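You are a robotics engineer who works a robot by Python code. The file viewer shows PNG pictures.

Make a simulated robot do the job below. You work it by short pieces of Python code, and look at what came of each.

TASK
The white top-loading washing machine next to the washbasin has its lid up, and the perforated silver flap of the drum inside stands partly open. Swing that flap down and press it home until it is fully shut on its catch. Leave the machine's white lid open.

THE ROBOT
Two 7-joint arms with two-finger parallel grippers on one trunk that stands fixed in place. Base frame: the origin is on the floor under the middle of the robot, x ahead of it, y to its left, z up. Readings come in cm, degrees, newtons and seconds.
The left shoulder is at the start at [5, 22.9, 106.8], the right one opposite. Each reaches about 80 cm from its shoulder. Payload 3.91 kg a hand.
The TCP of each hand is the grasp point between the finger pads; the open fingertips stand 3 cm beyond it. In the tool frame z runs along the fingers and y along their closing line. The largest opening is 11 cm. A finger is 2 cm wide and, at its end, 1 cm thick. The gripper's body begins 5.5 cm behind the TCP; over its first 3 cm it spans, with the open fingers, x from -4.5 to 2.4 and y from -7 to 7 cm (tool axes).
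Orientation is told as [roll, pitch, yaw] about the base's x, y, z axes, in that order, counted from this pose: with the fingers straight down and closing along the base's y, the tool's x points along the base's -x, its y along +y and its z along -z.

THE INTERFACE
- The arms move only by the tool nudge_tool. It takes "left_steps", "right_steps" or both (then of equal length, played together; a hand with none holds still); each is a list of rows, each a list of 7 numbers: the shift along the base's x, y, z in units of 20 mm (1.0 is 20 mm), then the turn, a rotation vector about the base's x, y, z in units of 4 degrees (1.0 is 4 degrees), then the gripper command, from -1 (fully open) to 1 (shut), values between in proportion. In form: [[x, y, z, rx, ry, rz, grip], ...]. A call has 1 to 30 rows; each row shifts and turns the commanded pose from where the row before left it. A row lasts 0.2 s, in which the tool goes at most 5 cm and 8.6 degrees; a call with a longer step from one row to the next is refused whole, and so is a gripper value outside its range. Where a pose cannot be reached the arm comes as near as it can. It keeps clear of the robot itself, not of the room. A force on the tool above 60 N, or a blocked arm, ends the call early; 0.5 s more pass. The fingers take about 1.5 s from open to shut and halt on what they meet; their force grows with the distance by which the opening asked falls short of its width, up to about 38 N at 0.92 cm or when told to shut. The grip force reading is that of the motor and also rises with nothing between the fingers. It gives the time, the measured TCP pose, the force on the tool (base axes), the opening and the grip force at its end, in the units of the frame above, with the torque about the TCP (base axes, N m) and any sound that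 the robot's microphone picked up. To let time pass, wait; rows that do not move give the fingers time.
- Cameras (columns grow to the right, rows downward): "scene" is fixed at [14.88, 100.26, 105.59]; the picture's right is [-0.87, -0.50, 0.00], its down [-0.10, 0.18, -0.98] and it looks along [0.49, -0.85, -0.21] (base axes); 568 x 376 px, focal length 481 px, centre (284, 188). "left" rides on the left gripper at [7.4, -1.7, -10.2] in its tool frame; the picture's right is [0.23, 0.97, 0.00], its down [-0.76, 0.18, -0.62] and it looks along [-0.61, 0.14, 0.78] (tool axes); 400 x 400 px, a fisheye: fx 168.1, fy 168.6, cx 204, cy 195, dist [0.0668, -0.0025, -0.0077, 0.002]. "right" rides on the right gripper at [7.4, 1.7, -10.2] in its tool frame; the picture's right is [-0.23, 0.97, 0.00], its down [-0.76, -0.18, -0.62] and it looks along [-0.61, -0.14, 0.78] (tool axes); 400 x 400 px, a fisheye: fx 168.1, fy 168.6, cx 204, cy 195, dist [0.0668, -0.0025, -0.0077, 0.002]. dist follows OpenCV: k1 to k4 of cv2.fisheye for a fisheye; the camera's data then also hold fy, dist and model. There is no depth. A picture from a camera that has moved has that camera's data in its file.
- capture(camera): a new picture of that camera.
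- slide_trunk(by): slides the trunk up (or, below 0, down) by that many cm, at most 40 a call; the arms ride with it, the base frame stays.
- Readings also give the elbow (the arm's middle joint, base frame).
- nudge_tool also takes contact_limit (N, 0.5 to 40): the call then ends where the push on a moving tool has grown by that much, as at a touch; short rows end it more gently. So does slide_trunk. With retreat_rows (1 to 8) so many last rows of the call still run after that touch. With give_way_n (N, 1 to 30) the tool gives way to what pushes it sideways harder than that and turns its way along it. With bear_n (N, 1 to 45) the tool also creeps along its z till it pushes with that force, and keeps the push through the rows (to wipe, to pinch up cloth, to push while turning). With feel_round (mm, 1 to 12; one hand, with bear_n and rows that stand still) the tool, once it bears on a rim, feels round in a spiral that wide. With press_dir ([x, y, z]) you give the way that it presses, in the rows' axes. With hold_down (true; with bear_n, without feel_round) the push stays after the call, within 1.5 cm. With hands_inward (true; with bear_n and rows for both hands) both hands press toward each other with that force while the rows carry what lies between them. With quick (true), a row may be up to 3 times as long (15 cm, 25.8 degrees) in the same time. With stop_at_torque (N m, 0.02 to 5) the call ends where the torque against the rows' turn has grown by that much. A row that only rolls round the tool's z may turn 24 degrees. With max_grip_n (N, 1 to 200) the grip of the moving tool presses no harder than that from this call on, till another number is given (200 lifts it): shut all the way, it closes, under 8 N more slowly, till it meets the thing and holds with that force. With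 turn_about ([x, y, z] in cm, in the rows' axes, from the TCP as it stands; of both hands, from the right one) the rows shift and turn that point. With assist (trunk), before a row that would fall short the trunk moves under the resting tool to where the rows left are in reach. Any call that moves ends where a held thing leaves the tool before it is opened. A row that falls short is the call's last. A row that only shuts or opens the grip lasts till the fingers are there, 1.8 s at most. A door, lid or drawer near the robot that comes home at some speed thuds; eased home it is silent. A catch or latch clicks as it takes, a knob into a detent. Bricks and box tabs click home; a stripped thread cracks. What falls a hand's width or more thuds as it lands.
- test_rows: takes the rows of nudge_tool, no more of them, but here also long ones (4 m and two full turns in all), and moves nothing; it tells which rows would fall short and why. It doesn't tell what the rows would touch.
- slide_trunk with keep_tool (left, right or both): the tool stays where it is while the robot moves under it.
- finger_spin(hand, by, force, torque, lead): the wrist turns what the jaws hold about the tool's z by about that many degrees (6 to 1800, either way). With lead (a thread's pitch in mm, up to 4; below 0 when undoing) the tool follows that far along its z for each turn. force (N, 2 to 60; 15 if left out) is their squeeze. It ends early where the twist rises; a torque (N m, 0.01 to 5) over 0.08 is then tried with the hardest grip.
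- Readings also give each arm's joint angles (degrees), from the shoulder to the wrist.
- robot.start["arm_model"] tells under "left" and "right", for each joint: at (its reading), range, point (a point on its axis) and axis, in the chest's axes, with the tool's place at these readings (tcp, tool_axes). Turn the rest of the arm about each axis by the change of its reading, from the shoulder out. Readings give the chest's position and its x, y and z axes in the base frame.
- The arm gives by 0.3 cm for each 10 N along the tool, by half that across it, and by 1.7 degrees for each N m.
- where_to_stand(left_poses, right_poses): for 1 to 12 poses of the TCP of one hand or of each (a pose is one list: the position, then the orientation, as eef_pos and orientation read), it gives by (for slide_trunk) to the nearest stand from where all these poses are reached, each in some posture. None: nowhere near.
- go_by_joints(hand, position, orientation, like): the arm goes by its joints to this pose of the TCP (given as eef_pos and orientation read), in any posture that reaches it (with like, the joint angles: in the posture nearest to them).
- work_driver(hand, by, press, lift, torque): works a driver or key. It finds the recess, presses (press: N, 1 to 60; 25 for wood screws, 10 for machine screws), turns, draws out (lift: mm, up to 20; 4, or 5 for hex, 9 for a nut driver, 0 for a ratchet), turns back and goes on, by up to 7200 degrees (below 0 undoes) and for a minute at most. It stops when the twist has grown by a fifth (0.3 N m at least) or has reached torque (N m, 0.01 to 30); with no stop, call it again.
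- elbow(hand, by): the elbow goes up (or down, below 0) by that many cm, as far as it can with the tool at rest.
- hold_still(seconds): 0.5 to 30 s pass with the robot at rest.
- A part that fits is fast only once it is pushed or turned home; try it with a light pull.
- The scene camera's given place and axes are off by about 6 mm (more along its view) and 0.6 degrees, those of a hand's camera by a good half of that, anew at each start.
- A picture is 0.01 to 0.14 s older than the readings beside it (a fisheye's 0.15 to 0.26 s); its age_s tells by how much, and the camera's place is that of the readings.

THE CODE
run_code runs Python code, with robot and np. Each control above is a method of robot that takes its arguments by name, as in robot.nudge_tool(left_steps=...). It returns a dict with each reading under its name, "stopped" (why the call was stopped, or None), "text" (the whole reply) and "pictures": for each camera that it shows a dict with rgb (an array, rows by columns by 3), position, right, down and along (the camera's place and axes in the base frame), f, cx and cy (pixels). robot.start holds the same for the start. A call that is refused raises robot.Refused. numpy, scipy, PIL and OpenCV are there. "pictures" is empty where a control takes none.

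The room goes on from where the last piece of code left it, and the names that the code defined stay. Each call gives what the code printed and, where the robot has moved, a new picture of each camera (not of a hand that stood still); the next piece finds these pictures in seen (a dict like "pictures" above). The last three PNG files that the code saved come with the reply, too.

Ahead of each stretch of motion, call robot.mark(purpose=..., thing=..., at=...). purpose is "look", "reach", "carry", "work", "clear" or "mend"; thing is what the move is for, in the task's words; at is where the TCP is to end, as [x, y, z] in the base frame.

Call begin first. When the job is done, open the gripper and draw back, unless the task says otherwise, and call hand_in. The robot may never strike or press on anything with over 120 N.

Request:
begin()

```text
The code runs in /workdir/runs/start0.
time_s: 0.0
left_eef_pos: [33.51, 45.91, 104.06]
left_orientation: [0.0, -0.1, 0.0]
left_ft_force: [0.2, -0.5, 0.2]
left_moment: [0.02, -0.02, -0.03]
left_width: 11.02
left_grip_force: 0.0
left_joint angles: [12.9, 108.8, 3.0, 105.5, 112.4, -100.1, 15.9]
left_elbow: [4.6, 52.14, 116.99]
right_eef_pos: [34.76, 5.2, 102.5]
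right_orientation: [0.0, 0.0, 0.0]
right_ft_force: [-0.6, 0.6, 0.7]
right_moment: [0.03, -0.01, 0.01]
right_width: 11.01
right_grip_force: 0.0
right_joint angles: [104.3, 5.8, -77.5, 96.6, -73.9, 101.8, -86.0]
right_elbow: [35.03, -24.16, 114.92]
trunk travel left (down, up): [-28.8, 21.5]
chest position: [0.0, 0.01, 106.79]
chest axes: [[1.0, 0.0, 0.0], [0.0, 1.0, 0.0], [0.0, 0.0, 1.0]]
at 0 s; pictures: scene, right, left
```

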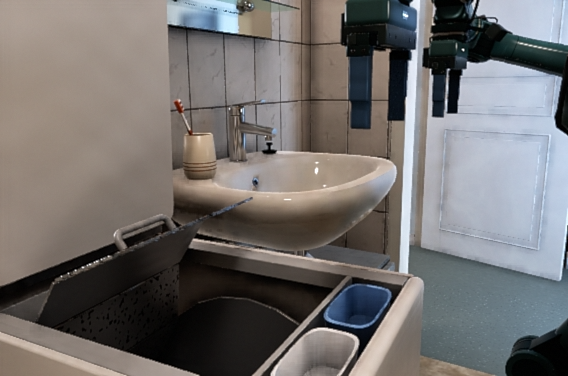

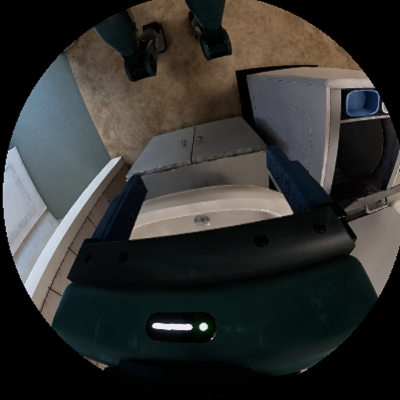

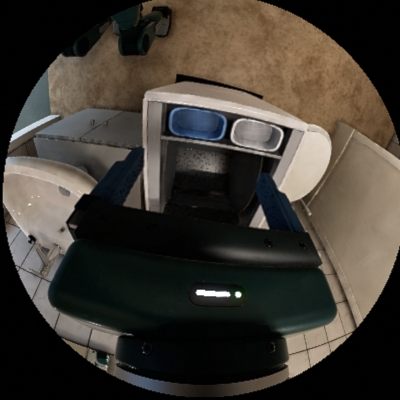

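```python
from PIL import Image
import cv2
P=robot.start['pictures']
for k,v in P.items():
    print(k,{a:b for a,b in v.items() if a!='rgb'})
    im=Image.fromarray(v['rgb']); s=3 if k!='scene' else 3
    im.resize((im.width*s,im.height*s),Image.LANCZOS).save(f'{k}0.png')
print(robot.start['arm_model'])
print(robot.start.keys())
```

```text
scene {'position': array([ 14.88, 100.26, 105.59]), 'right': array([-0.8677, -0.4971,  0.    ]), 'down': array([-0.105 ,  0.1832, -0.9774]), 'along': array([ 0.4859, -0.8481, -0.2112]), 'f': 481.4, 'cx': 284.0, 'cy': 188.0, 'age_s': 0.061}
right {'position': array([ 27.39,   6.91, 112.69]), 'right': array([2.296e-01, 9.733e-01, 4.000e-04]), 'down': array([ 0.7612, -0.1798,  0.623 ]), 'along': array([ 0.6065, -0.1428, -0.7822]), 'f': 168.1, 'cx': 204.0, 'cy': 195.0, 'fy': 168.6, 'dist': array([ 0.0668, -0.0025, -0.0077,  0.002 ]), 'model': 'fisheye', 'age_s': 0.194}
left {'position': array([ 26.23,  44.25, 114.26]), 'right': array([-2.263e-01,  9.741e-01,  3.000e-04]), 'down': array([0.7618, 0.1767, 0.6232]), 'along': array([ 0.607 ,  0.1412, -0.7821]), 'f': 168.1, 'cx': 204.0, 'cy': 195.0, 'fy': 168.6, 'dist': array([ 0.0668, -0.0025, -0.0077,  0.002 ]), 'model': 'fisheye', 'age_s': 0.229}
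{'left': {'at': [12.86, 108.8, 2.95, 105.5, 112.4, -100.12, 15.88], 'range': [[-66.0, 170.0], [-23.0, 147.0], [-147.0, 147.0], [2.0, 144.0], [-164.0, 164.0], [-115.0, 115.0], [-172.0, 172.0]], 'point': [[5.0, 16.46, 0.0], [5.0, 22.9, 0.0], [4.33, 31.7, 2.92], [4.7, 52.21, 10.28], [14.17, 51.45, 12.72], [33.48, 45.96, 16.31], [33.49, 45.96, 10.81]], 'axis': [[0.0, -1.0, 0.0], [0.9749, 0.0, 0.2226], [0.0718, -0.9466, -0.3142], [0.2607, 0.3218, -0.9102], [-0.9469, 0.269, -0.1761], [-0.2733, -0.9619, 0.0003], [-0.0002, 0.0003, 1.0]], 'slides': [False, False, False, False, False, False, False], 'tcp': [33.49, 45.95, -2.69], 'tool_axes': [[-1.0, -0.0003, -0.0002], [-0.0003, 1.0, -0.0003], [0.0002, -0.0003, -1.0]]}, 'right': {'at': [104.34, 5.8, -77.45, 96.57, -73.9, 101.79, -85.96], 'range': [[-66.0, 170.0], [-23.0, 147.0], [-147.0, 147.0], [2.0, 144.0], [-164.0, 164.0], [-115.0, 115.0], [-172.0, 172.0]], 'point': [[5.0, -16.46, 0.0], [5.0, -22.9, 0.0], [13.96, -23.84, 2.29], [34.96, -24.09, 8.11], [36.23, -14.69, 10.62], [34.83, 5.22, 14.81], [34.83, 5.23, 9.31]], 'axis': [[0.0, -1.0, 0.0], [0.2476, 0.0, -0.9688], [0.9639, -0.101, 0.2464], [-0.263, -0.2161, 0.9403], [-0.0688, 0.9763, 0.2052], [-0.9975, -0.0702, -0.0003], [0.0002, 0.0009, -1.0]], 'slides': [False, False, False, False, False, False, False], 'tcp': [34.83, 5.24, -4.19], 'tool_axes': [[-1.0, 0.0003, -0.0002], [0.0003, 1.0, 0.0009], [0.0002, 0.0009, -1.0]]}}
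dict_keys(['stopped', 'text', 'time_s', 'left_eef_pos', 'left_orientation', 'left_ft_force', 'left_moment', 'left_width', 'left_grip_force', 'left_joint angles', 'left_elbow', 'right_eef_pos', 'right_orientation', 'right_ft_force', 'right_moment', 'right_width', 'right_grip_force', 'right_joint angles', 'right_elbow', 'trunk travel left (down, up)', 'chest position', 'chest axes', 'pictures', 'arm_model'])
at 0 s; pictures: scene0.png, right0.png, left0.png
```

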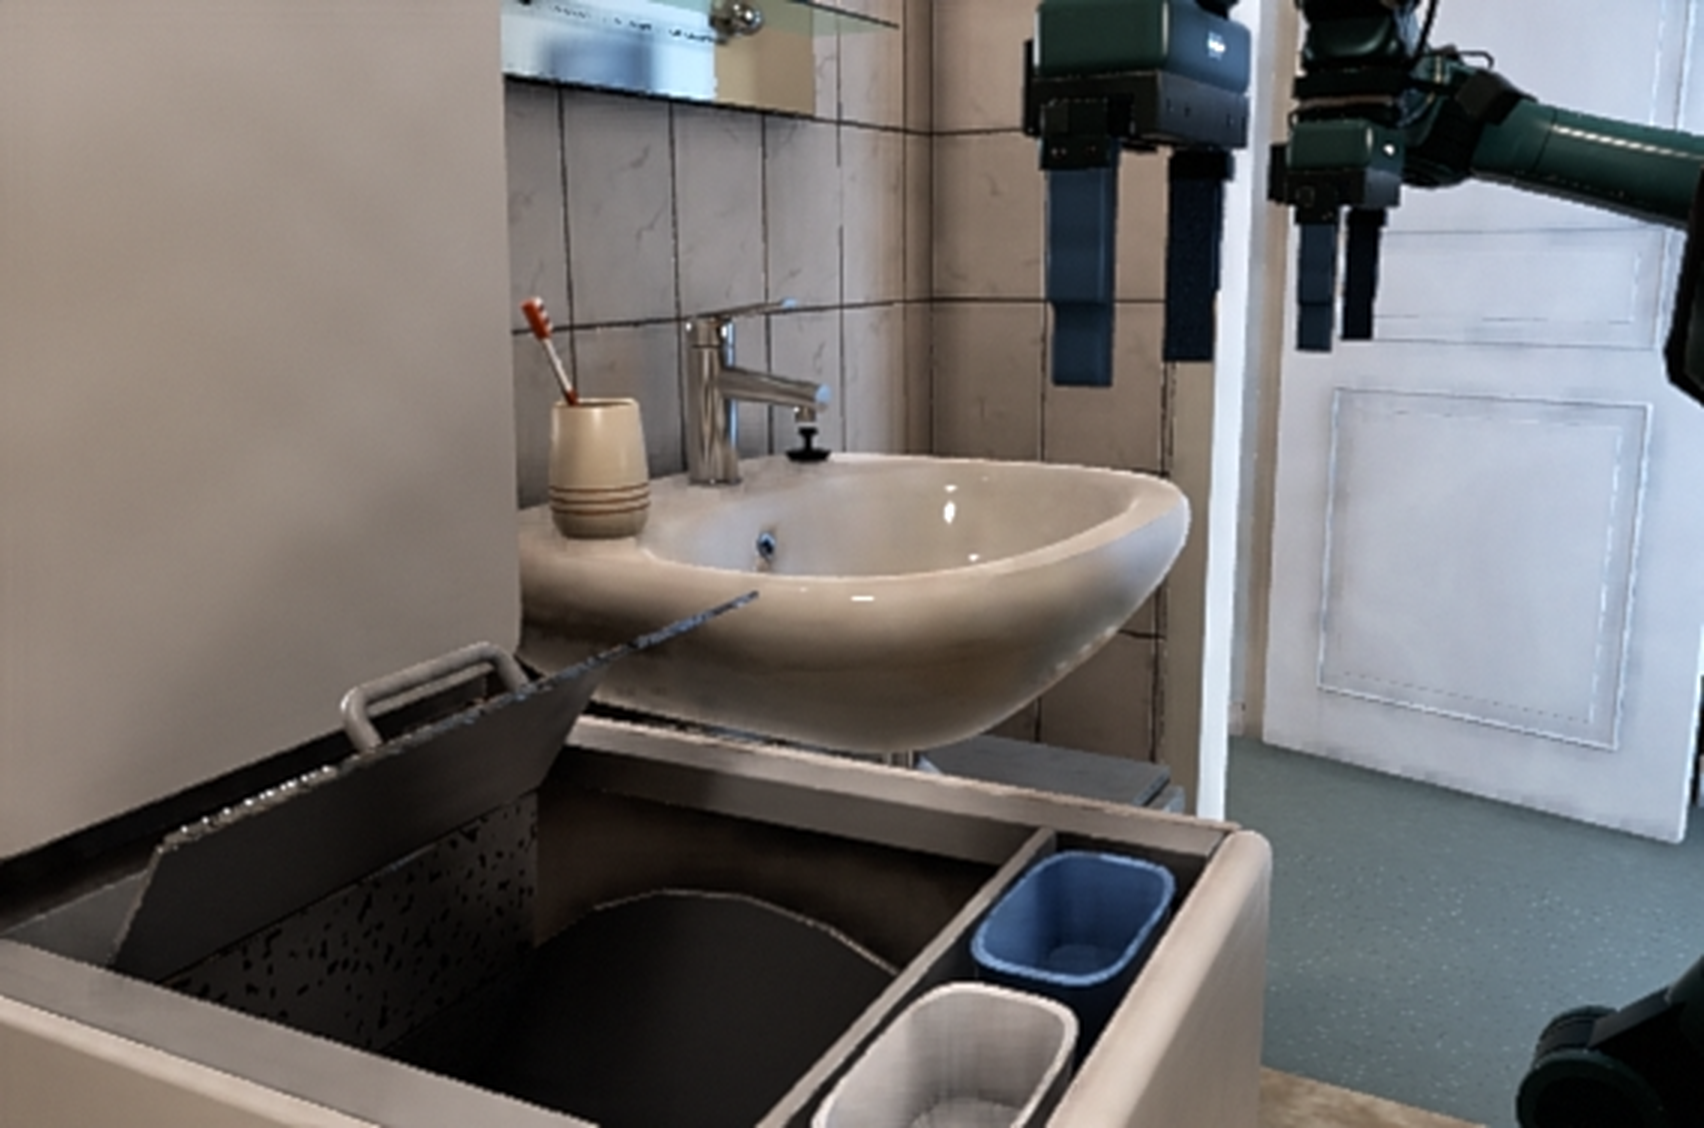

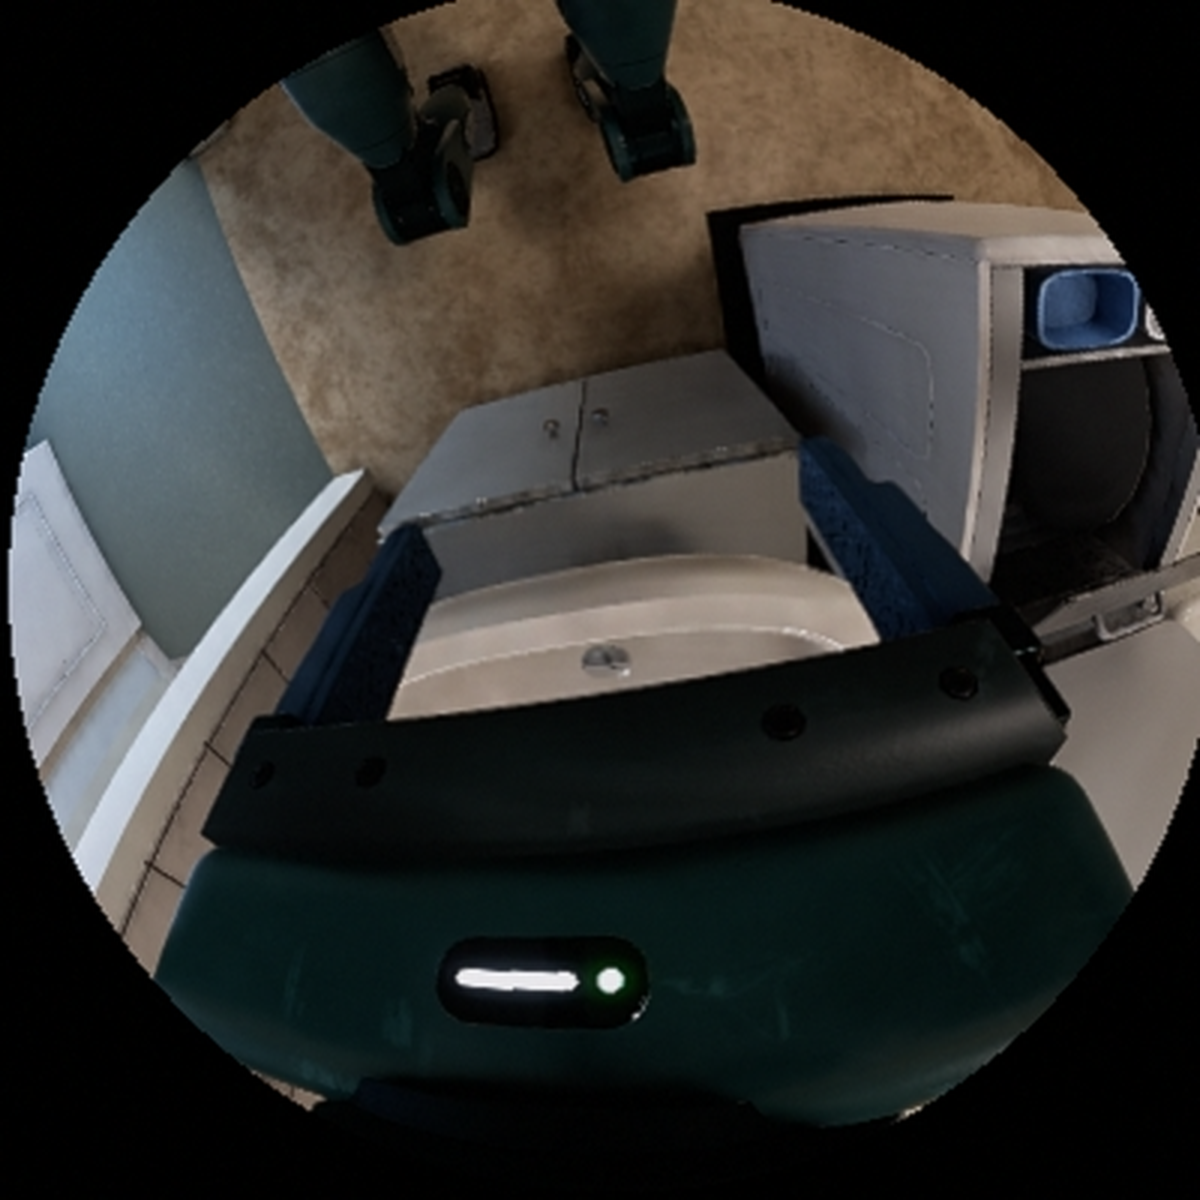

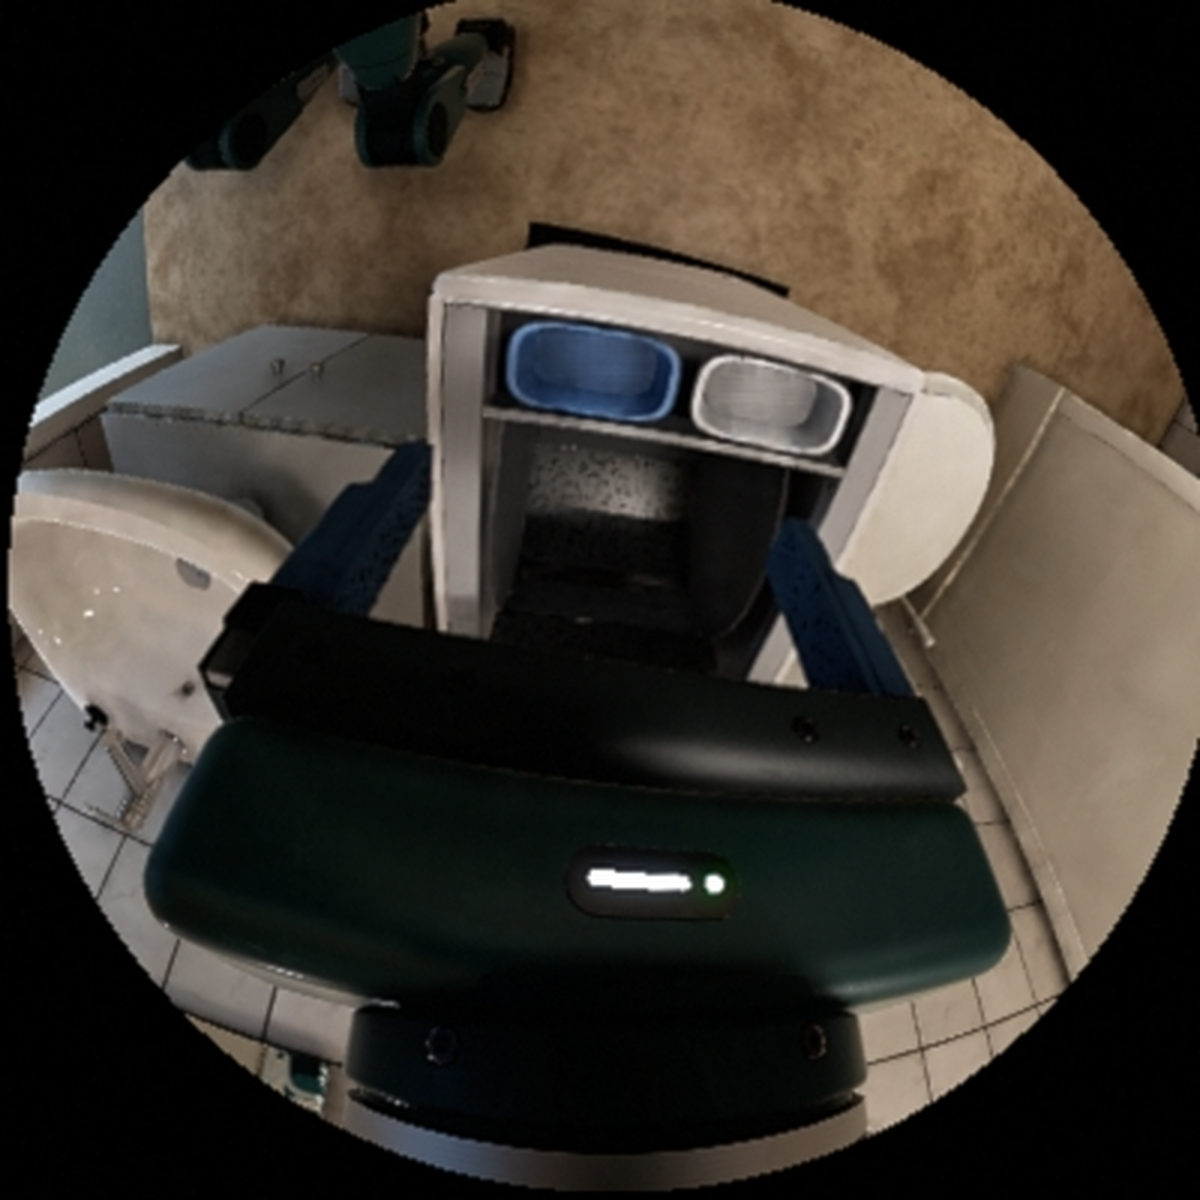

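```python
def avg(cam,n=8):
    ps=[robot.capture(camera=cam)['pictures'][cam] for _ in range(n)]
    p=dict(ps[0]); p['rgb']=np.mean([q['rgb'].astype(float) for q in ps],0)
    return p
A={c:avg(c) for c in ['scene','left','right']}
from PIL import ImageDraw
def crop(p,box,s,name,gamma=0.6,grid=20,pts=None):
    a=(np.clip(p['rgb']/255.,0,1)**gamma*255).astype(np.uint8)
    im=Image.fromarray(a).crop(box); im=im.resize((im.width*s,im.height*s),Image.BICUBIC)
    d=ImageDraw.Draw(im)
    if grid:
        for x in range((box[0]//grid+1)*grid,box[2],grid):
            X=(x-box[0]+.5)*s; d.line([X,0,X,8],fill='yellow'); d.text((X+2,8),str(x),fill='yellow')
        for y in range((box[1]//grid+1)*grid,box[3],grid):
            Y=(y-box[1]+.5)*s; d.line([0,Y,8,Y],fill='yellow'); d.text((10,Y-4),str(y),fill='yellow')
    if pts is not None:
        for u,v in pts:
            X=(u-box[0]+.5)*s;Y=(v-box[1]+.5)*s; d.ellipse([X-2,Y-2,X+2,Y+2],fill='red')
    im.save(name)
def ray(p,u,v):
    if p.get('model')=='fisheye':
        x=(u-p['cx'])/p['f']; y=(v-p['cy'])/p['fy']; td=np.hypot(x,y); t=td;k=p['dist']
        for _ in range(30):
            t-= (t*(1+k[0]*t**2+k[1]*t**4+k[2]*t**6+k[3]*t**8)-td)/(1+3*k[0]*t**2+5*k[1]*t**4+7*k[2]*t**6+9*k[3]*t**8)
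        d=np.array([x/td*np.sin(t),y/td*np.sin(t),np.cos(t)])
    else:
        d=np.array([(u-p['cx'])/p['f'],(v-p['cy'])/p['f'],1.])
    w=d[0]*np.array(p['right'])+d[1]*np.array(p['down'])+d[2]*np.array(p['along'])
    return np.array(p['position'],float),w/np.linalg.norm(w)
def proj(p,X):
    d=np.array(X,float)-p['position']; c=np.array([d@p['right'],d@p['down'],d@p['along']])
    if p.get('model')=='fisheye':
        r=np.hypot(c[0],c[1]);t=np.arctan2(r,c[2]);k=p['dist']
        td=t*(1+k[0]*t**2+k[1]*t**4+k[2]*t**6+k[3]*t**8)
        return np.array([p['cx']+p['f']*td*c[0]/r,p['cy']+p['fy']*td*c[1]/r])
    return np.array([p['cx']+p['f']*c[0]/c[2],p['cy']+p['f']*c[1]/c[2]])
def tri(*obs):
    M=np.zeros((3,3));b=np.zeros(3);rs=[ray(*o) for o in obs]
    for o,d in rs:
        Q=np.eye(3)-np.outer(d,d);M+=Q;b+=Q@o
    X=np.linalg.solve(M,b)
    return X.round(2),[round(float(np.linalg.norm(np.cross(X-o,d))),2) for o,d in rs]
def onplane(p,u,v,ax,val):
    o,d=ray(p,u,v); return (o+d*(val-o[ax])/d[ax]).round(2)
crop(A['scene'],(0,170,300,376),5,'a.png')
crop(A['right'],(290,60,400,260),7,'b.png')
crop(A['left'],(130,70,330,240),7,'c.png')
```

```text
at 0 s; pictures: a.png, b.png, c.png
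```

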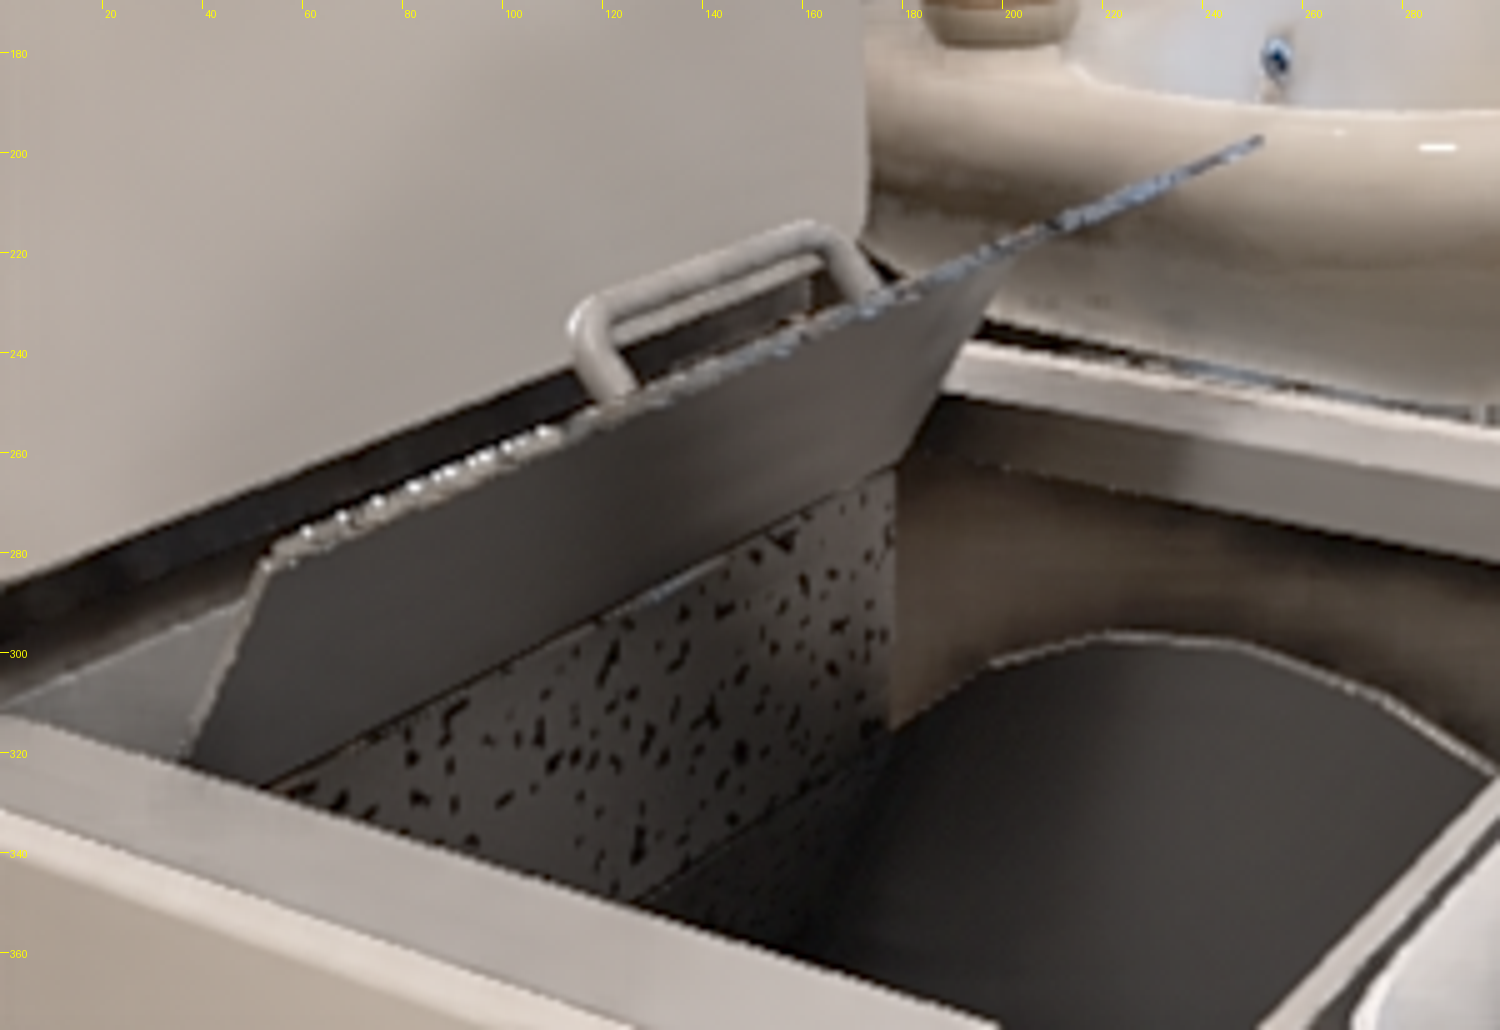

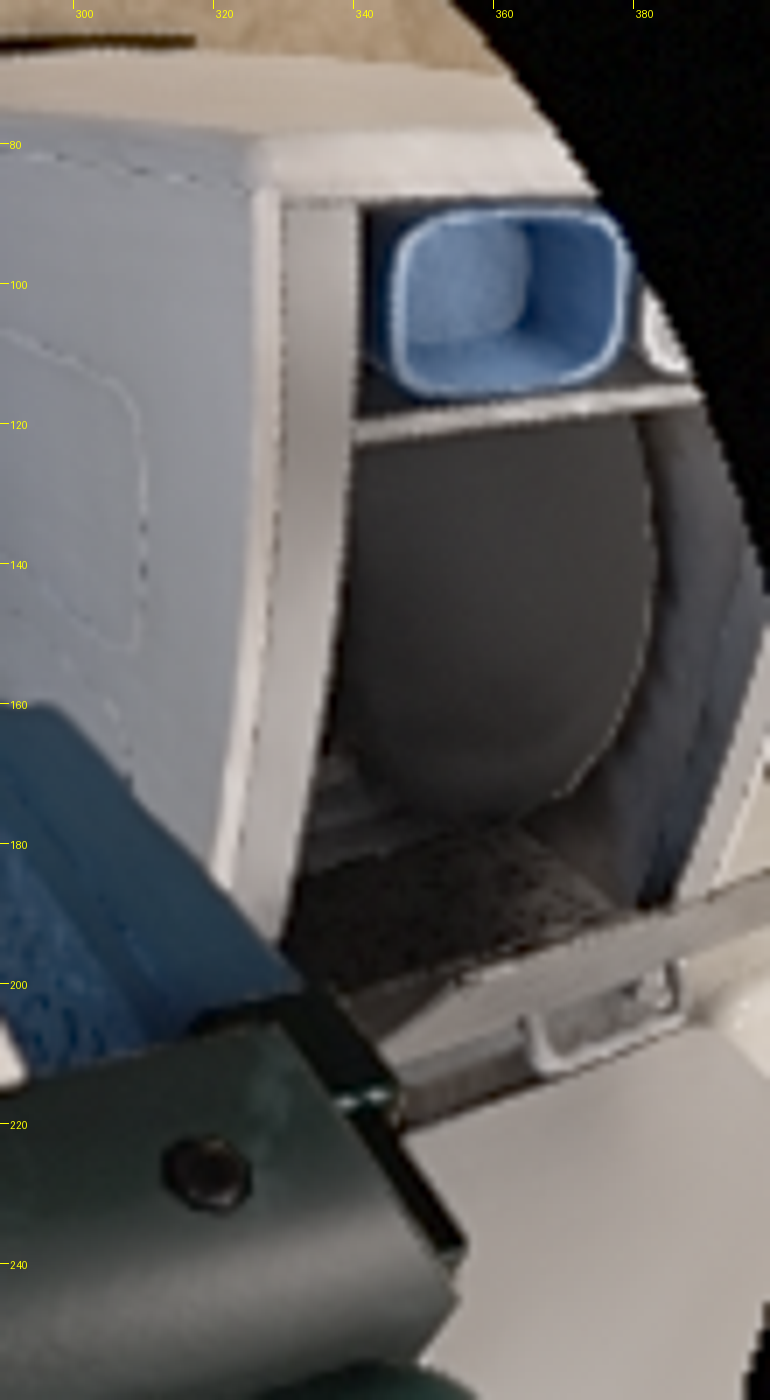

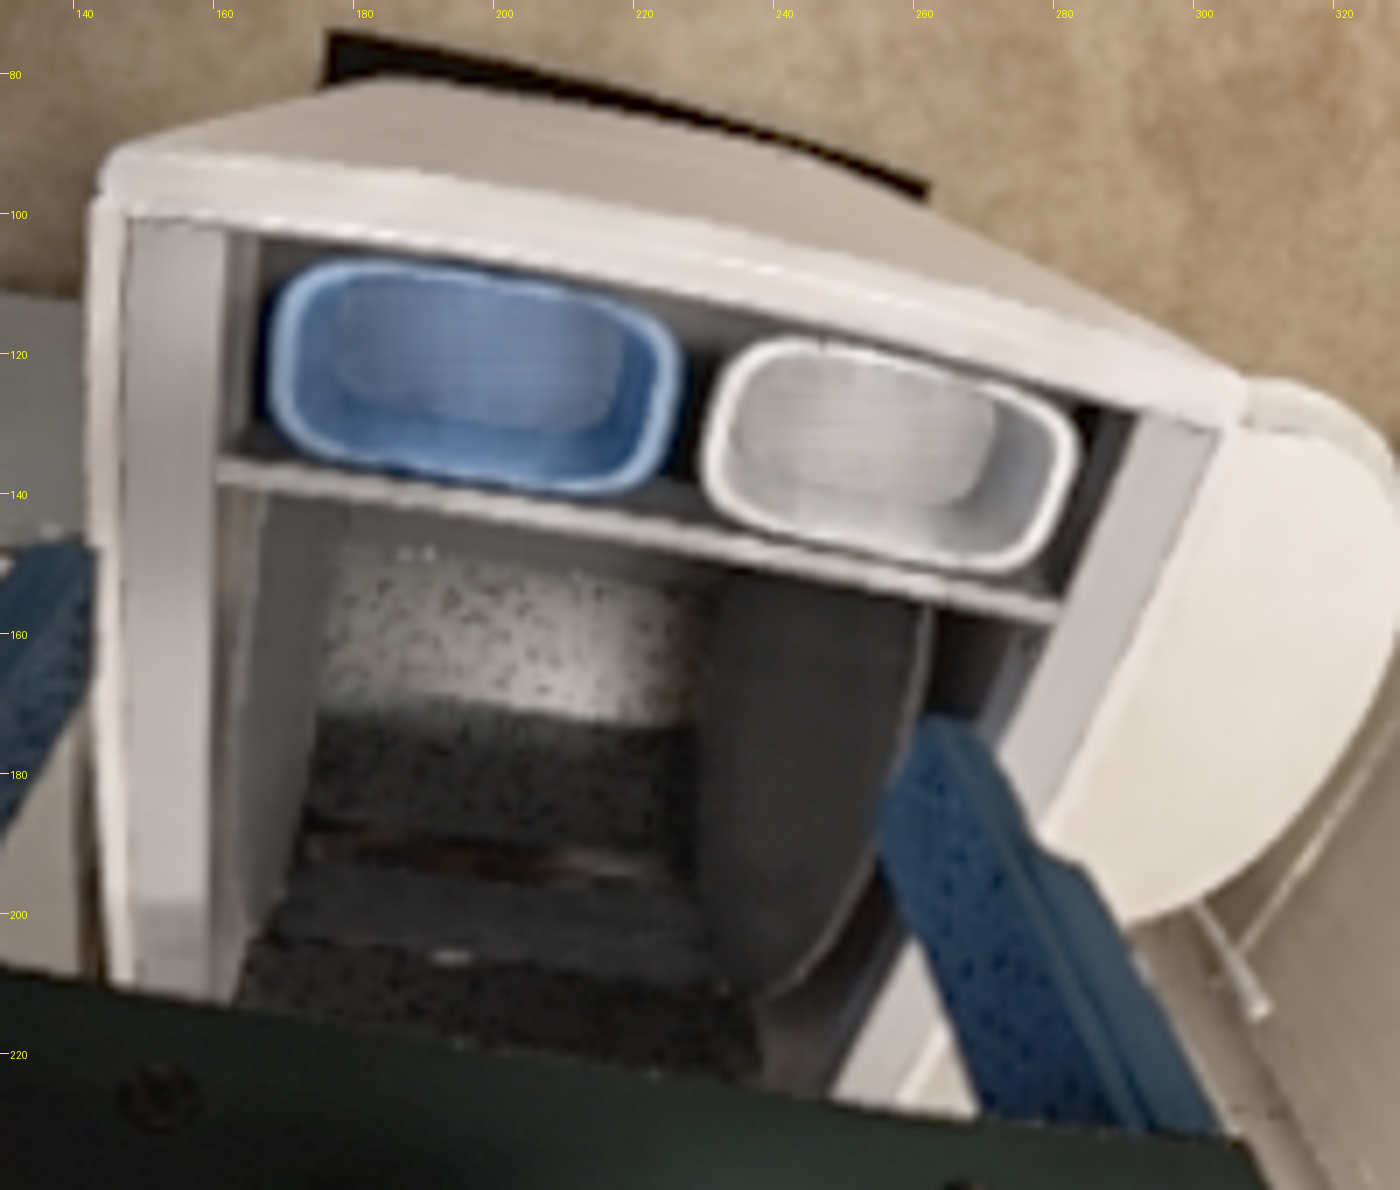

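```python
S,L,R=A['scene'],A['left'],A['right']
crop(S,(230,230,440,376),6,'a.png')
print('divider right end',tri((S,348,276),(L,161,136.5),(R,340,121.5)))
print('inner corner front right',tri((S,408,278),(L,148,100),(R,330,88.5)))
print('handle corner -y',tri((S,162,216),(R,367,211)))
print('handle corner +y',tri((S,117,232),(R,386,204)))
print('handle base -y',tri((S,173,229),(R,365.5,205)))
```

```text
divider right end (array([40.14, 37.43, 77.75]), [0.18, 0.2, 0.06])
inner corner front right (array([32.29, 33.72, 77.77]), [0.25, 0.32, 0.07])
handle corner -y (array([65.26, 49.06, 86.34]), [0.05, 0.05])
handle corner +y (array([64.64, 58.13, 86.45]), [0.1, 0.1])
handle base -y (array([63.7 , 48.73, 84.74]), [0.36, 0.36])
at 0 s; pictures: a.png
```

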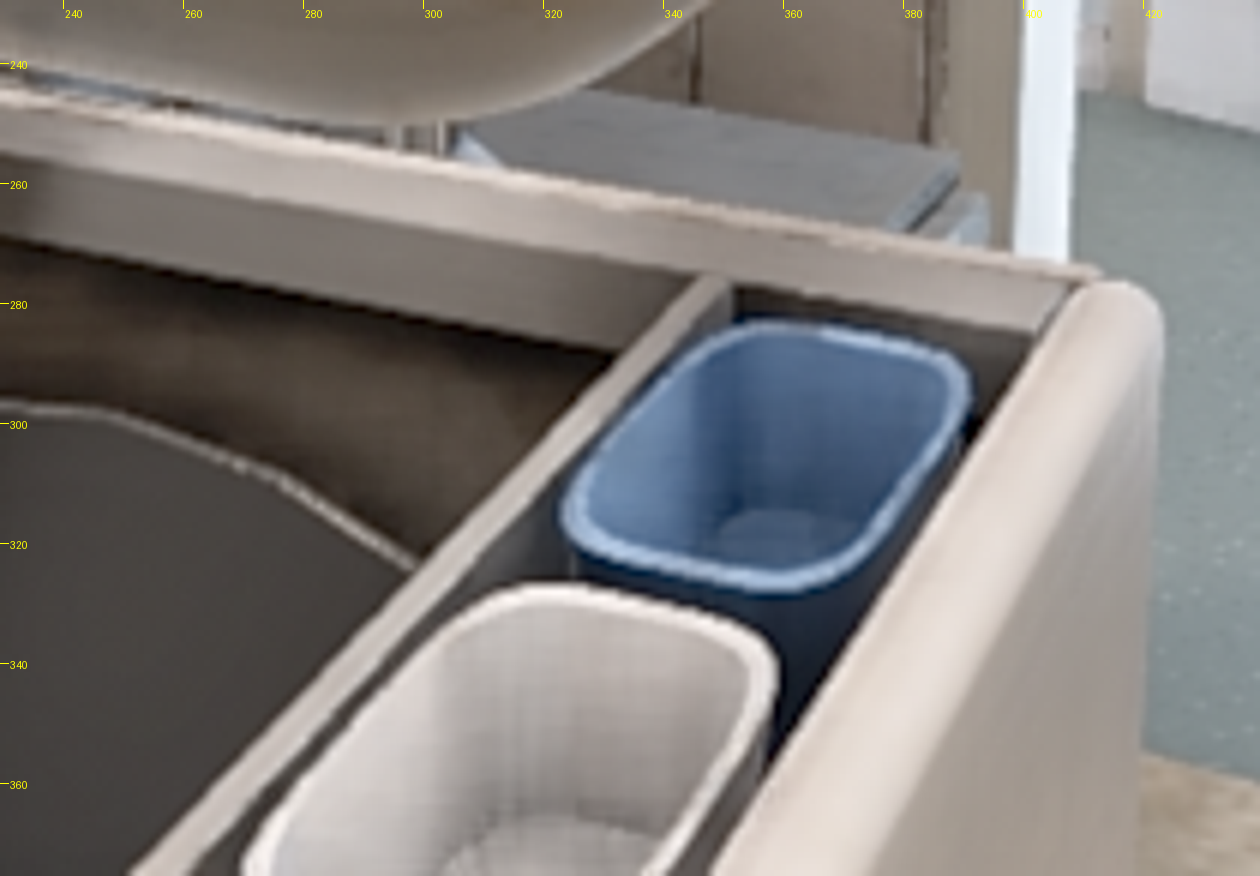

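```python
z=77.75
print('div L',onplane(L,281,157,2,z),'div R',onplane(L,161,136.5,2,z))
for uv in [(161.5,103),(160,160),(159,210),(292,129),(272,177),(249,225),(148,100),(303,131)]: print('L',uv,onplane(L,*uv,2,z))
for uv in [(189,249),(300,267),(402,285),(0,312),(50,327),(198,375),(0,310),(46,289)]: print('S',uv,onplane(S,*uv,2,z))
for uv in [(341,89),(337,160),(330,193),(386,188),(398,152)]: print('R',uv,onplane(R,*uv,2,z))
for y in [38,39,40,41,42]:
    print(y,[onplane(S,*uv,1,y)[[0,2]].tolist() for uv in [(178,315),(178.5,263),(202,221),(252,197),(198,302),(222,297),(248,298.5),(275,309),(298,324)]])
for y in [64,65,66,67,68]:
    print(y,[onplane(S,*uv,1,y)[[0,2]].tolist() for uv in [(37,321),(53,282),(110,256)]],[onplane(R,*uv,1,y)[[0,2]].tolist() for uv in [(381,120),(383.5,140),(381,160),(372,172),(363,177),(377,189)]],[onplane(L,*uv,1,y)[[0,2]].tolist() for uv in [(262,157),(260,172),(250,200),(244,209),(238,212)]])
```

```text
div L [38.39 66.88 77.75] div R [40.32 37.54 77.75]
L (161.5, 103) [32.83 36.73 77.75]
L (160, 160) [46.37 37.89 77.75]
L (159, 210) [63.37 38.76 77.75]
L (292, 129) [30.9  66.34 77.75]
L (272, 177) [44.47 67.18 77.75]
L (249, 225) [63.62 68.39 77.75]
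L (148, 100) [32.62 33.76 77.75]
L (303, 131) [30.35 69.38 77.75]
S (189, 249) [68.38 39.87 77.75]
S (300, 267) [47.83 37.73 77.75]
S (402, 285) [32.07 36.62 77.75]
S (0, 312) [73.26 69.73 77.75]
S (50, 327) [64.38 69.03 77.75]
S (198, 375) [43.16 67.84 77.75]
S (0, 310) [73.8  69.42 77.75]
S (46, 289) [74.59 62.55 77.75]
R (341, 89) [32.32 36.96 77.75]
R (337, 160) [51.   38.42 77.75]
R (330, 193) [62.72 38.84 77.75]
R (386, 188) [67.15 68.97 77.75]
R (398, 152) [51.56 67.86 77.75]
38 [[73.44, 63.29], [72.68, 73.74], [66.83, 82.52], [56.43, 87.99], [68.46, 67.09], [62.99, 69.33], [57.53, 70.32], [52.24, 69.71], [47.98, 68.17]]
39 [[72.5, 63.97], [71.75, 74.26], [65.99, 82.89], [55.76, 88.27], [67.59, 67.71], [62.22, 69.91], [56.84, 70.89], [51.64, 70.29], [47.44, 68.77]]
40 [[71.56, 64.64], [70.82, 74.77], [65.16, 83.26], [55.09, 88.55], [66.73, 68.33], [61.45, 70.49], [56.16, 71.45], [51.04, 70.86], [46.91, 69.37]]
41 [[70.62, 65.32], [69.89, 75.28], [64.32, 83.63], [54.43, 88.84], [65.87, 68.95], [60.68, 71.08], [55.47, 72.02], [50.44, 71.44], [46.38, 69.97]]
42 [[69.68, 66.0], [68.97, 75.79], [63.49, 84.0], [53.76, 89.12], [65.01, 69.57], [59.9, 71.66], [54.79, 72.59], [49.84, 72.01], [45.85, 70.57]]
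64 [[75.18, 73.42], [70.6, 80.18], [59.16, 85.88]] [[43.12, 69.84], [49.24, 72.78], [56.34, 74.12], [62.9, 71.83], [67.65, 68.24], [67.16, 76.99]] [[41.33, 73.63], [44.62, 76.28], [52.97, 78.26], [57.3, 77.5], [61.35, 74.74]]
65 [[73.52, 74.31], [69.06, 80.88], [57.94, 86.42]] [[43.39, 69.09], [49.62, 72.08], [56.85, 73.44], [63.52, 71.11], [68.36, 67.46], [67.85, 76.37]] [[42.09, 71.57], [45.55, 74.35], [54.33, 76.43], [58.87, 75.64], [63.13, 72.74]]
66 [[71.86, 75.2], [67.53, 81.58], [56.72, 86.97]] [[43.67, 68.34], [50.0, 71.38], [57.36, 72.76], [64.14, 70.4], [69.07, 66.68], [68.55, 75.74]] [[42.86, 69.51], [46.48, 72.43], [55.68, 74.61], [60.45, 73.78], [64.91, 70.74]]
67 [[70.19, 76.08], [65.99, 82.29], [55.5, 87.51]] [[43.95, 67.59], [50.39, 70.68], [57.86, 72.09], [64.77, 69.68], [69.77, 65.9], [69.25, 75.12]] [[43.62, 67.46], [47.41, 70.51], [57.04, 72.79], [62.02, 71.92], [66.69, 68.74]]
68 [[68.53, 76.97], [64.45, 82.99], [54.28, 88.05]] [[44.22, 66.84], [50.77, 69.98], [58.37, 71.41], [65.39, 68.96], [70.48, 65.12], [69.94, 74.49]] [[44.39, 65.4], [48.34, 68.58], [58.39, 70.96], [63.59, 70.06], [68.47, 66.74]]
at 0 s; pictures: none, as the robot has not moved
```

```python
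from scipy.spatial.transform import Rotation as Rot
yaw=np.radians(3.6);O=np.array([39.35,52.2,0]);U=np.array([np.cos(yaw),np.sin(yaw),0]);V=np.array([-np.sin(yaw),np.cos(yaw),0]);Z=np.array([0,0,1.])
W=lambda u,v,z:O+u*U+v*V+z*Z
M=lambda X:np.array([(np.array(X)-O)@U,(np.array(X)-O)@V,X[2]])
def onv(p,u,v,val):
    o,d=ray(p,u,v);t=(val-(o-O)@V)/(d@V);return M(o+t*d).round(2)
prof=np.array([onv(S,*uv,-14.2)[[0,2]] for uv in [(178,315),(178.5,263),(202,221),(252,197)]]);print(prof)
print('left',[onv(S,*uv,14.2) for uv in [(53,282),(110,256)]])
print('lid edge',[onv(S,*uv,-19) for uv in [(173,210),(170,100),(167,0)]])
D=np.array([onv(S,*uv,-14.2)[[0,2]] for uv in [(178,315),(198,302),(222,297),(248,298.5),(275,309),(298,324)]]+[onv(R,*uv,14.2)[[0,2]] for uv in [(381,120),(383.5,140),(381,160),(372,172),(363,177)]]+[onv(L,*uv,14.2)[[0,2]] for uv in [(262,157),(260,172),(250,200),(244,209),(238,212)]]);print(D)
pts=[proj(S,W(u,v,z)) for u,z in prof for v in np.linspace(-14.2,14.2,9)]
crop(S,(0,170,300,376),4,'a.png',pts=pts)
pts=[proj(R,W(u,v,z)) for u,z in prof for v in np.linspace(-14.2,14.2,9)]
crop(R,(290,140,400,260),8,'b.png',pts=pts)
crop(S,(320,0,500,140),6,'c.png',pts=[proj(S,L['position']),proj(S,R['position']),proj(S,[33.51,45.91+6,101.06]),proj(S,[33.51,45.91-6,101.06])])
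def ori(p): return Rot.from_euler('xyz',[0,p,3.6],degrees=True)
def tcp_from_tip(tip,p): return tip+ori(p).apply([0,0,3.])
def rows(p0,r0,poses,grips):
    out=[]
    for (p,r),g in zip(poses,grips):
        out.append([*((p-p0)/2),*(np.degrees((r*r0.inv()).as_rotvec())/4),g]);p0,r0=p,r
    return [[float(x) for x in r] for r in out]
p0=np.array(robot.start['left_eef_pos']);r0=Rot.from_euler('xyz',robot.start['left_orientation'],degrees=True)
poses=[(tcp_from_tip(W(u,-2,z),p),ori(p)) for u,z,p in [(19.5,91,-14),(19.5,86.5,-14),(14,82,-9),(9.5,75.5,-4),(7,68,0)]]
print(robot.test_rows(left_steps=rows(p0,r0,poses,[1]*5))['text'])
```

```text
[[31.38 64.64]
 [30.68 74.74]
 [25.29 83.12]
 [15.55 88.27]]
left [array([26.04, 14.2 , 82.99]), array([16.57, 14.2 , 87.74])]
lid edge [array([ 35.29, -19.  ,  82.72]), array([ 34.72, -19.  , 102.83]), array([ 34.32, -19.  , 119.44])]
[[31.38 64.64]
 [26.79 68.15]
 [21.72 70.14]
 [16.59 70.93]
 [11.57 70.14]
 [ 7.48 68.47]
 [ 5.42 67.8 ]
 [12.   70.59]
 [19.75 71.68]
 [27.03 68.92]
 [32.37 64.81]
 [ 4.93 68.11]
 [ 8.91 70.64]
 [19.42 71.71]
 [25.1  70.16]
 [30.59 66.15]]
left hand would fall short: row 5 (row 5: joint 1 at its end (1 is at the shoulder); short by 2.6 cm and 2.0 degrees; another posture of the arm reaches the last pose; with assist the robot looks for a place from which the rows are in reach)
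at 0 s; pictures: scene, a.png, b.png, c.png
```

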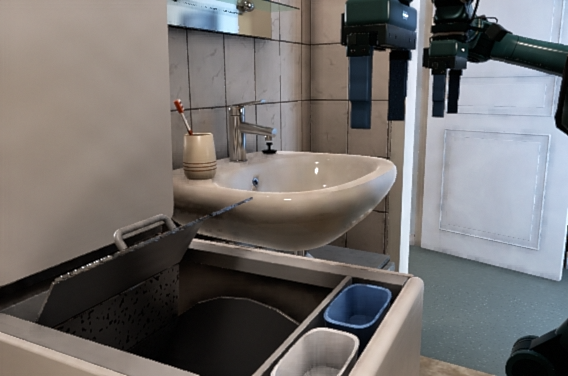

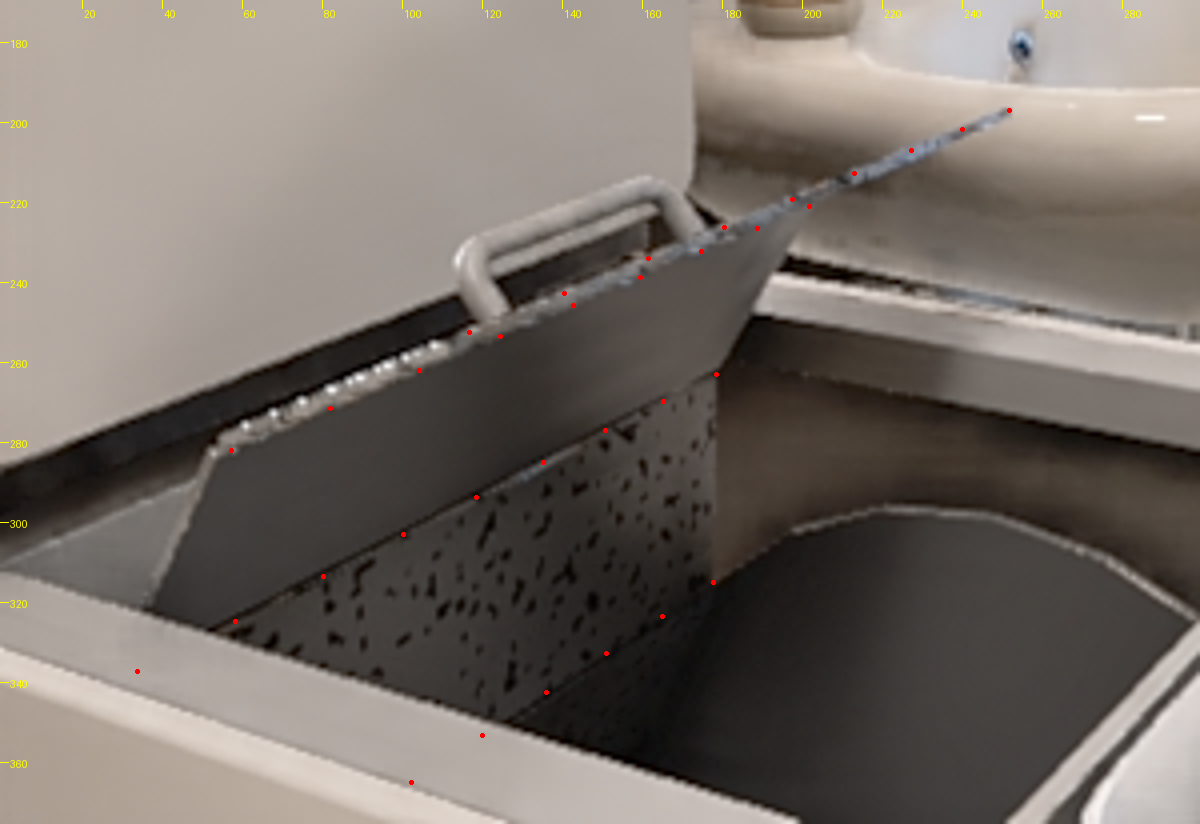

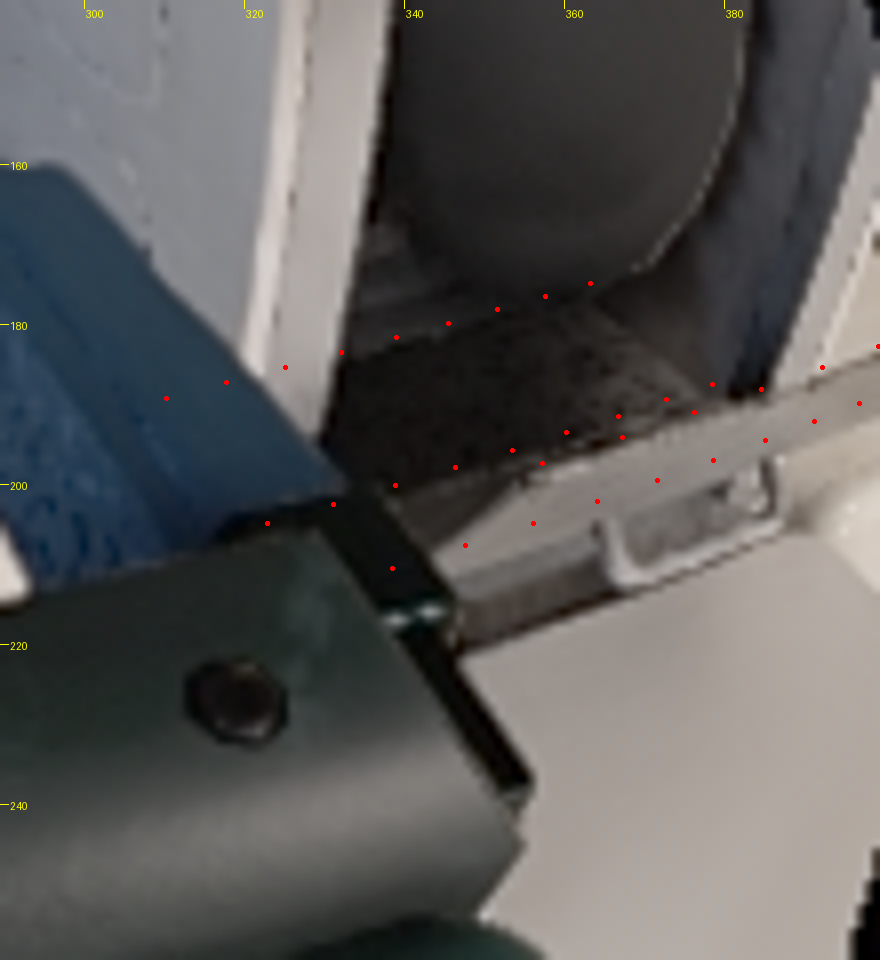

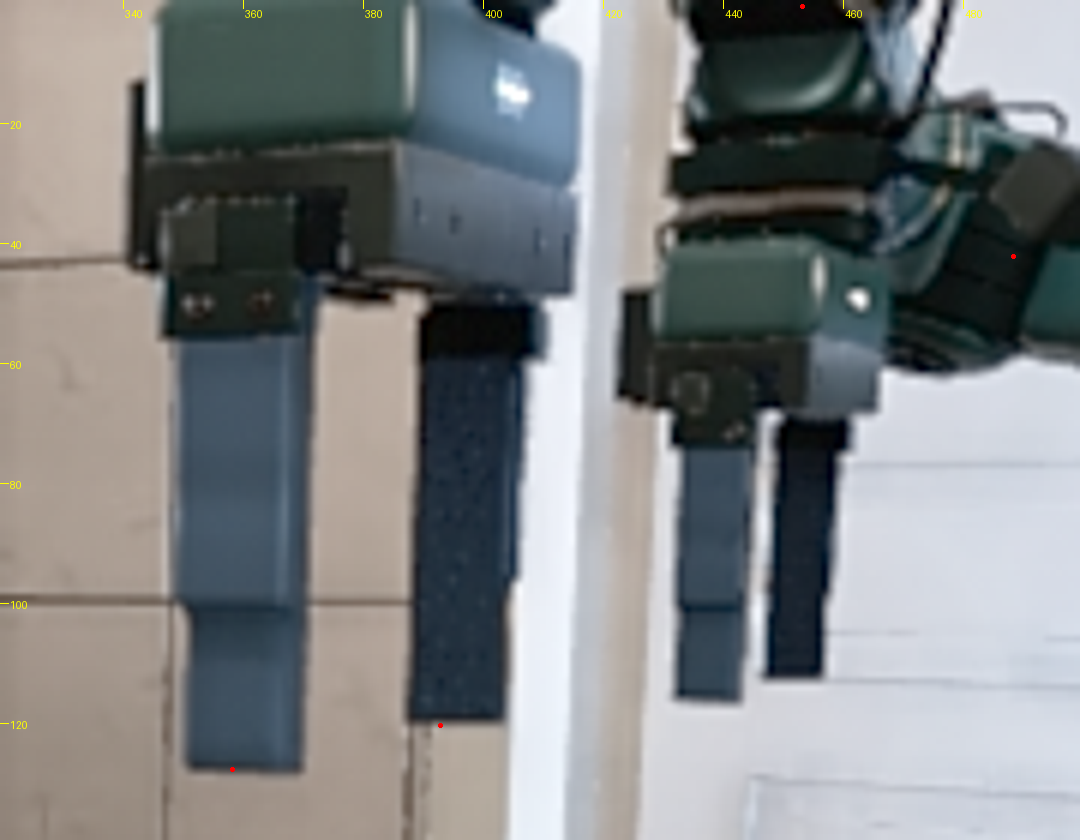

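```python
from scipy.optimize import least_squares
am=robot.start['arm_model']['left'];rng=np.array(am['range'])
def fk(q,chest=106.79):
    Rm=np.eye(3);t=np.zeros(3);pts=[]
    for i in range(7):
        a=np.array(am['axis'][i]);a/=np.linalg.norm(a);p=np.array(am['point'][i])
        pts.append(Rm@p+t)
        Ri=Rot.from_rotvec(a*np.radians(q[i]-am['at'][i])).as_matrix()
        t=Rm@(p-Ri@p)+t;Rm=Rm@Ri
    c=np.array([0,0,chest])
    return Rm@np.array(am['tcp'])+t+c,Rot.from_matrix(Rm),np.array(pts)+c
def ik(p,r,q0,chest=106.79,w=0.003):
    def f(q):
        P_,R_,_=fk(q,chest);return np.r_[P_-p,np.degrees((R_*r.inv()).as_rotvec())*.5,w*(q-q0)]
    s=least_squares(f,np.clip(q0,rng[:,0]+1,rng[:,1]-1),bounds=(rng[:,0],rng[:,1]));return s.x,np.linalg.norm(s.fun[:6])
qs=np.array(robot.start['left_joint angles'])
for dz in [0,-6,-10,-14]:
    q=qs.copy();print('dz',dz)
    for p,r in poses:
        q,e=ik(p,r,q,106.79+dz);print(q.round(0),round(e,2),fk(q,106.79+dz)[2][3].round(0))
print('other');q=np.array([90,45,70,50,90,-80,0.])
for p,r in poses:
    q,e=ik(p,r,q);print(q.round(0),round(e,2),fk(q)[2][3].round(0))
print(robot.where_to_stand(left_poses=[[*map(float,p),*map(float,r.as_euler('xyz',degrees=True))] for p,r in poses])['text'])
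```

```text
dz 0
[-57. 134.  29.  53. 132. -64.  -7.] 0.01 [ 25.  44. 117.]
[-62. 133.  29.  54. 132. -59.  -7.] 0.0 [ 25.  45. 116.]
[-58. 128.  23.  67. 128. -55.  -2.] 0.0 [ 23.  47. 116.]
[-62. 126.  20.  72. 126. -50.   0.] 0.0 [ 23.  48. 114.]
[-66. 138.   0.  75. 152. -35. -13.] 1.8 [ 27.  44. 114.]
dz -6
[-53. 136.  29.  48. 133. -72.  -8.] 0.01 [ 25.  44. 113.]
[-56. 135.  29.  52. 133. -66.  -7.] 0.0 [ 25.  44. 112.]
[-50. 129.  22.  67. 127. -62.  -2.] 0.0 [ 21.  47. 112.]
[-52. 125.  18.  75. 124. -58.   1.] 0.0 [ 21.  48. 111.]
[-62. 125.  19.  74. 125. -52.   1.] 0.0 [ 22.  48. 108.]
dz -10
[-52. 139.  30.  42. 134. -77. -10.] 0.01 [ 25.  43. 110.]
[-53. 136.  29.  48. 133. -71.  -8.] 0.0 [ 25.  44. 109.]
[-46. 130.  22.  66. 128. -67.  -2.] 0.0 [ 21.  46. 110.]
[-46. 125.  17.  75. 124. -63.   1.] 0.0 [ 20.  48. 108.]
[-55. 125.  17.  77. 124. -57.   2.] 0.0 [ 21.  48. 106.]
dz -14
[-52. 142.  30.  34. 136. -84. -13.] 0.01 [ 26.  41. 107.]
[-52. 139.  29.  43. 135. -77. -10.] 0.0 [ 25.  43. 106.]
[-43. 131.  23.  63. 129. -73.  -3.] 0.0 [ 21.  46. 107.]
[-41. 126.  17.  75. 125. -68.   1.] 0.0 [ 19.  48. 106.]
[-48. 124.  16.  78. 124. -62.   2.] 0.0 [ 20.  48. 103.]
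other
[  67.   38.  -10.   52.   31. -106.  -13.] 0.0 [28. 42. 99.]
[  61.   38.   -8.   54.   31. -102.  -13.] 0.0 [27. 42. 96.]
[  46.   41.   -3.   67.   35. -107.  -10.] 0.0 [23. 43. 92.]
[  34.   41.    0.   72.   36. -106.   -9.] 0.0 [20. 43. 89.]
[  27.   40.   -0.   69.   35. -100.  -10.] 0.0 [18. 43. 86.]
by: 0.0
at 0 s; pictures: scene
```

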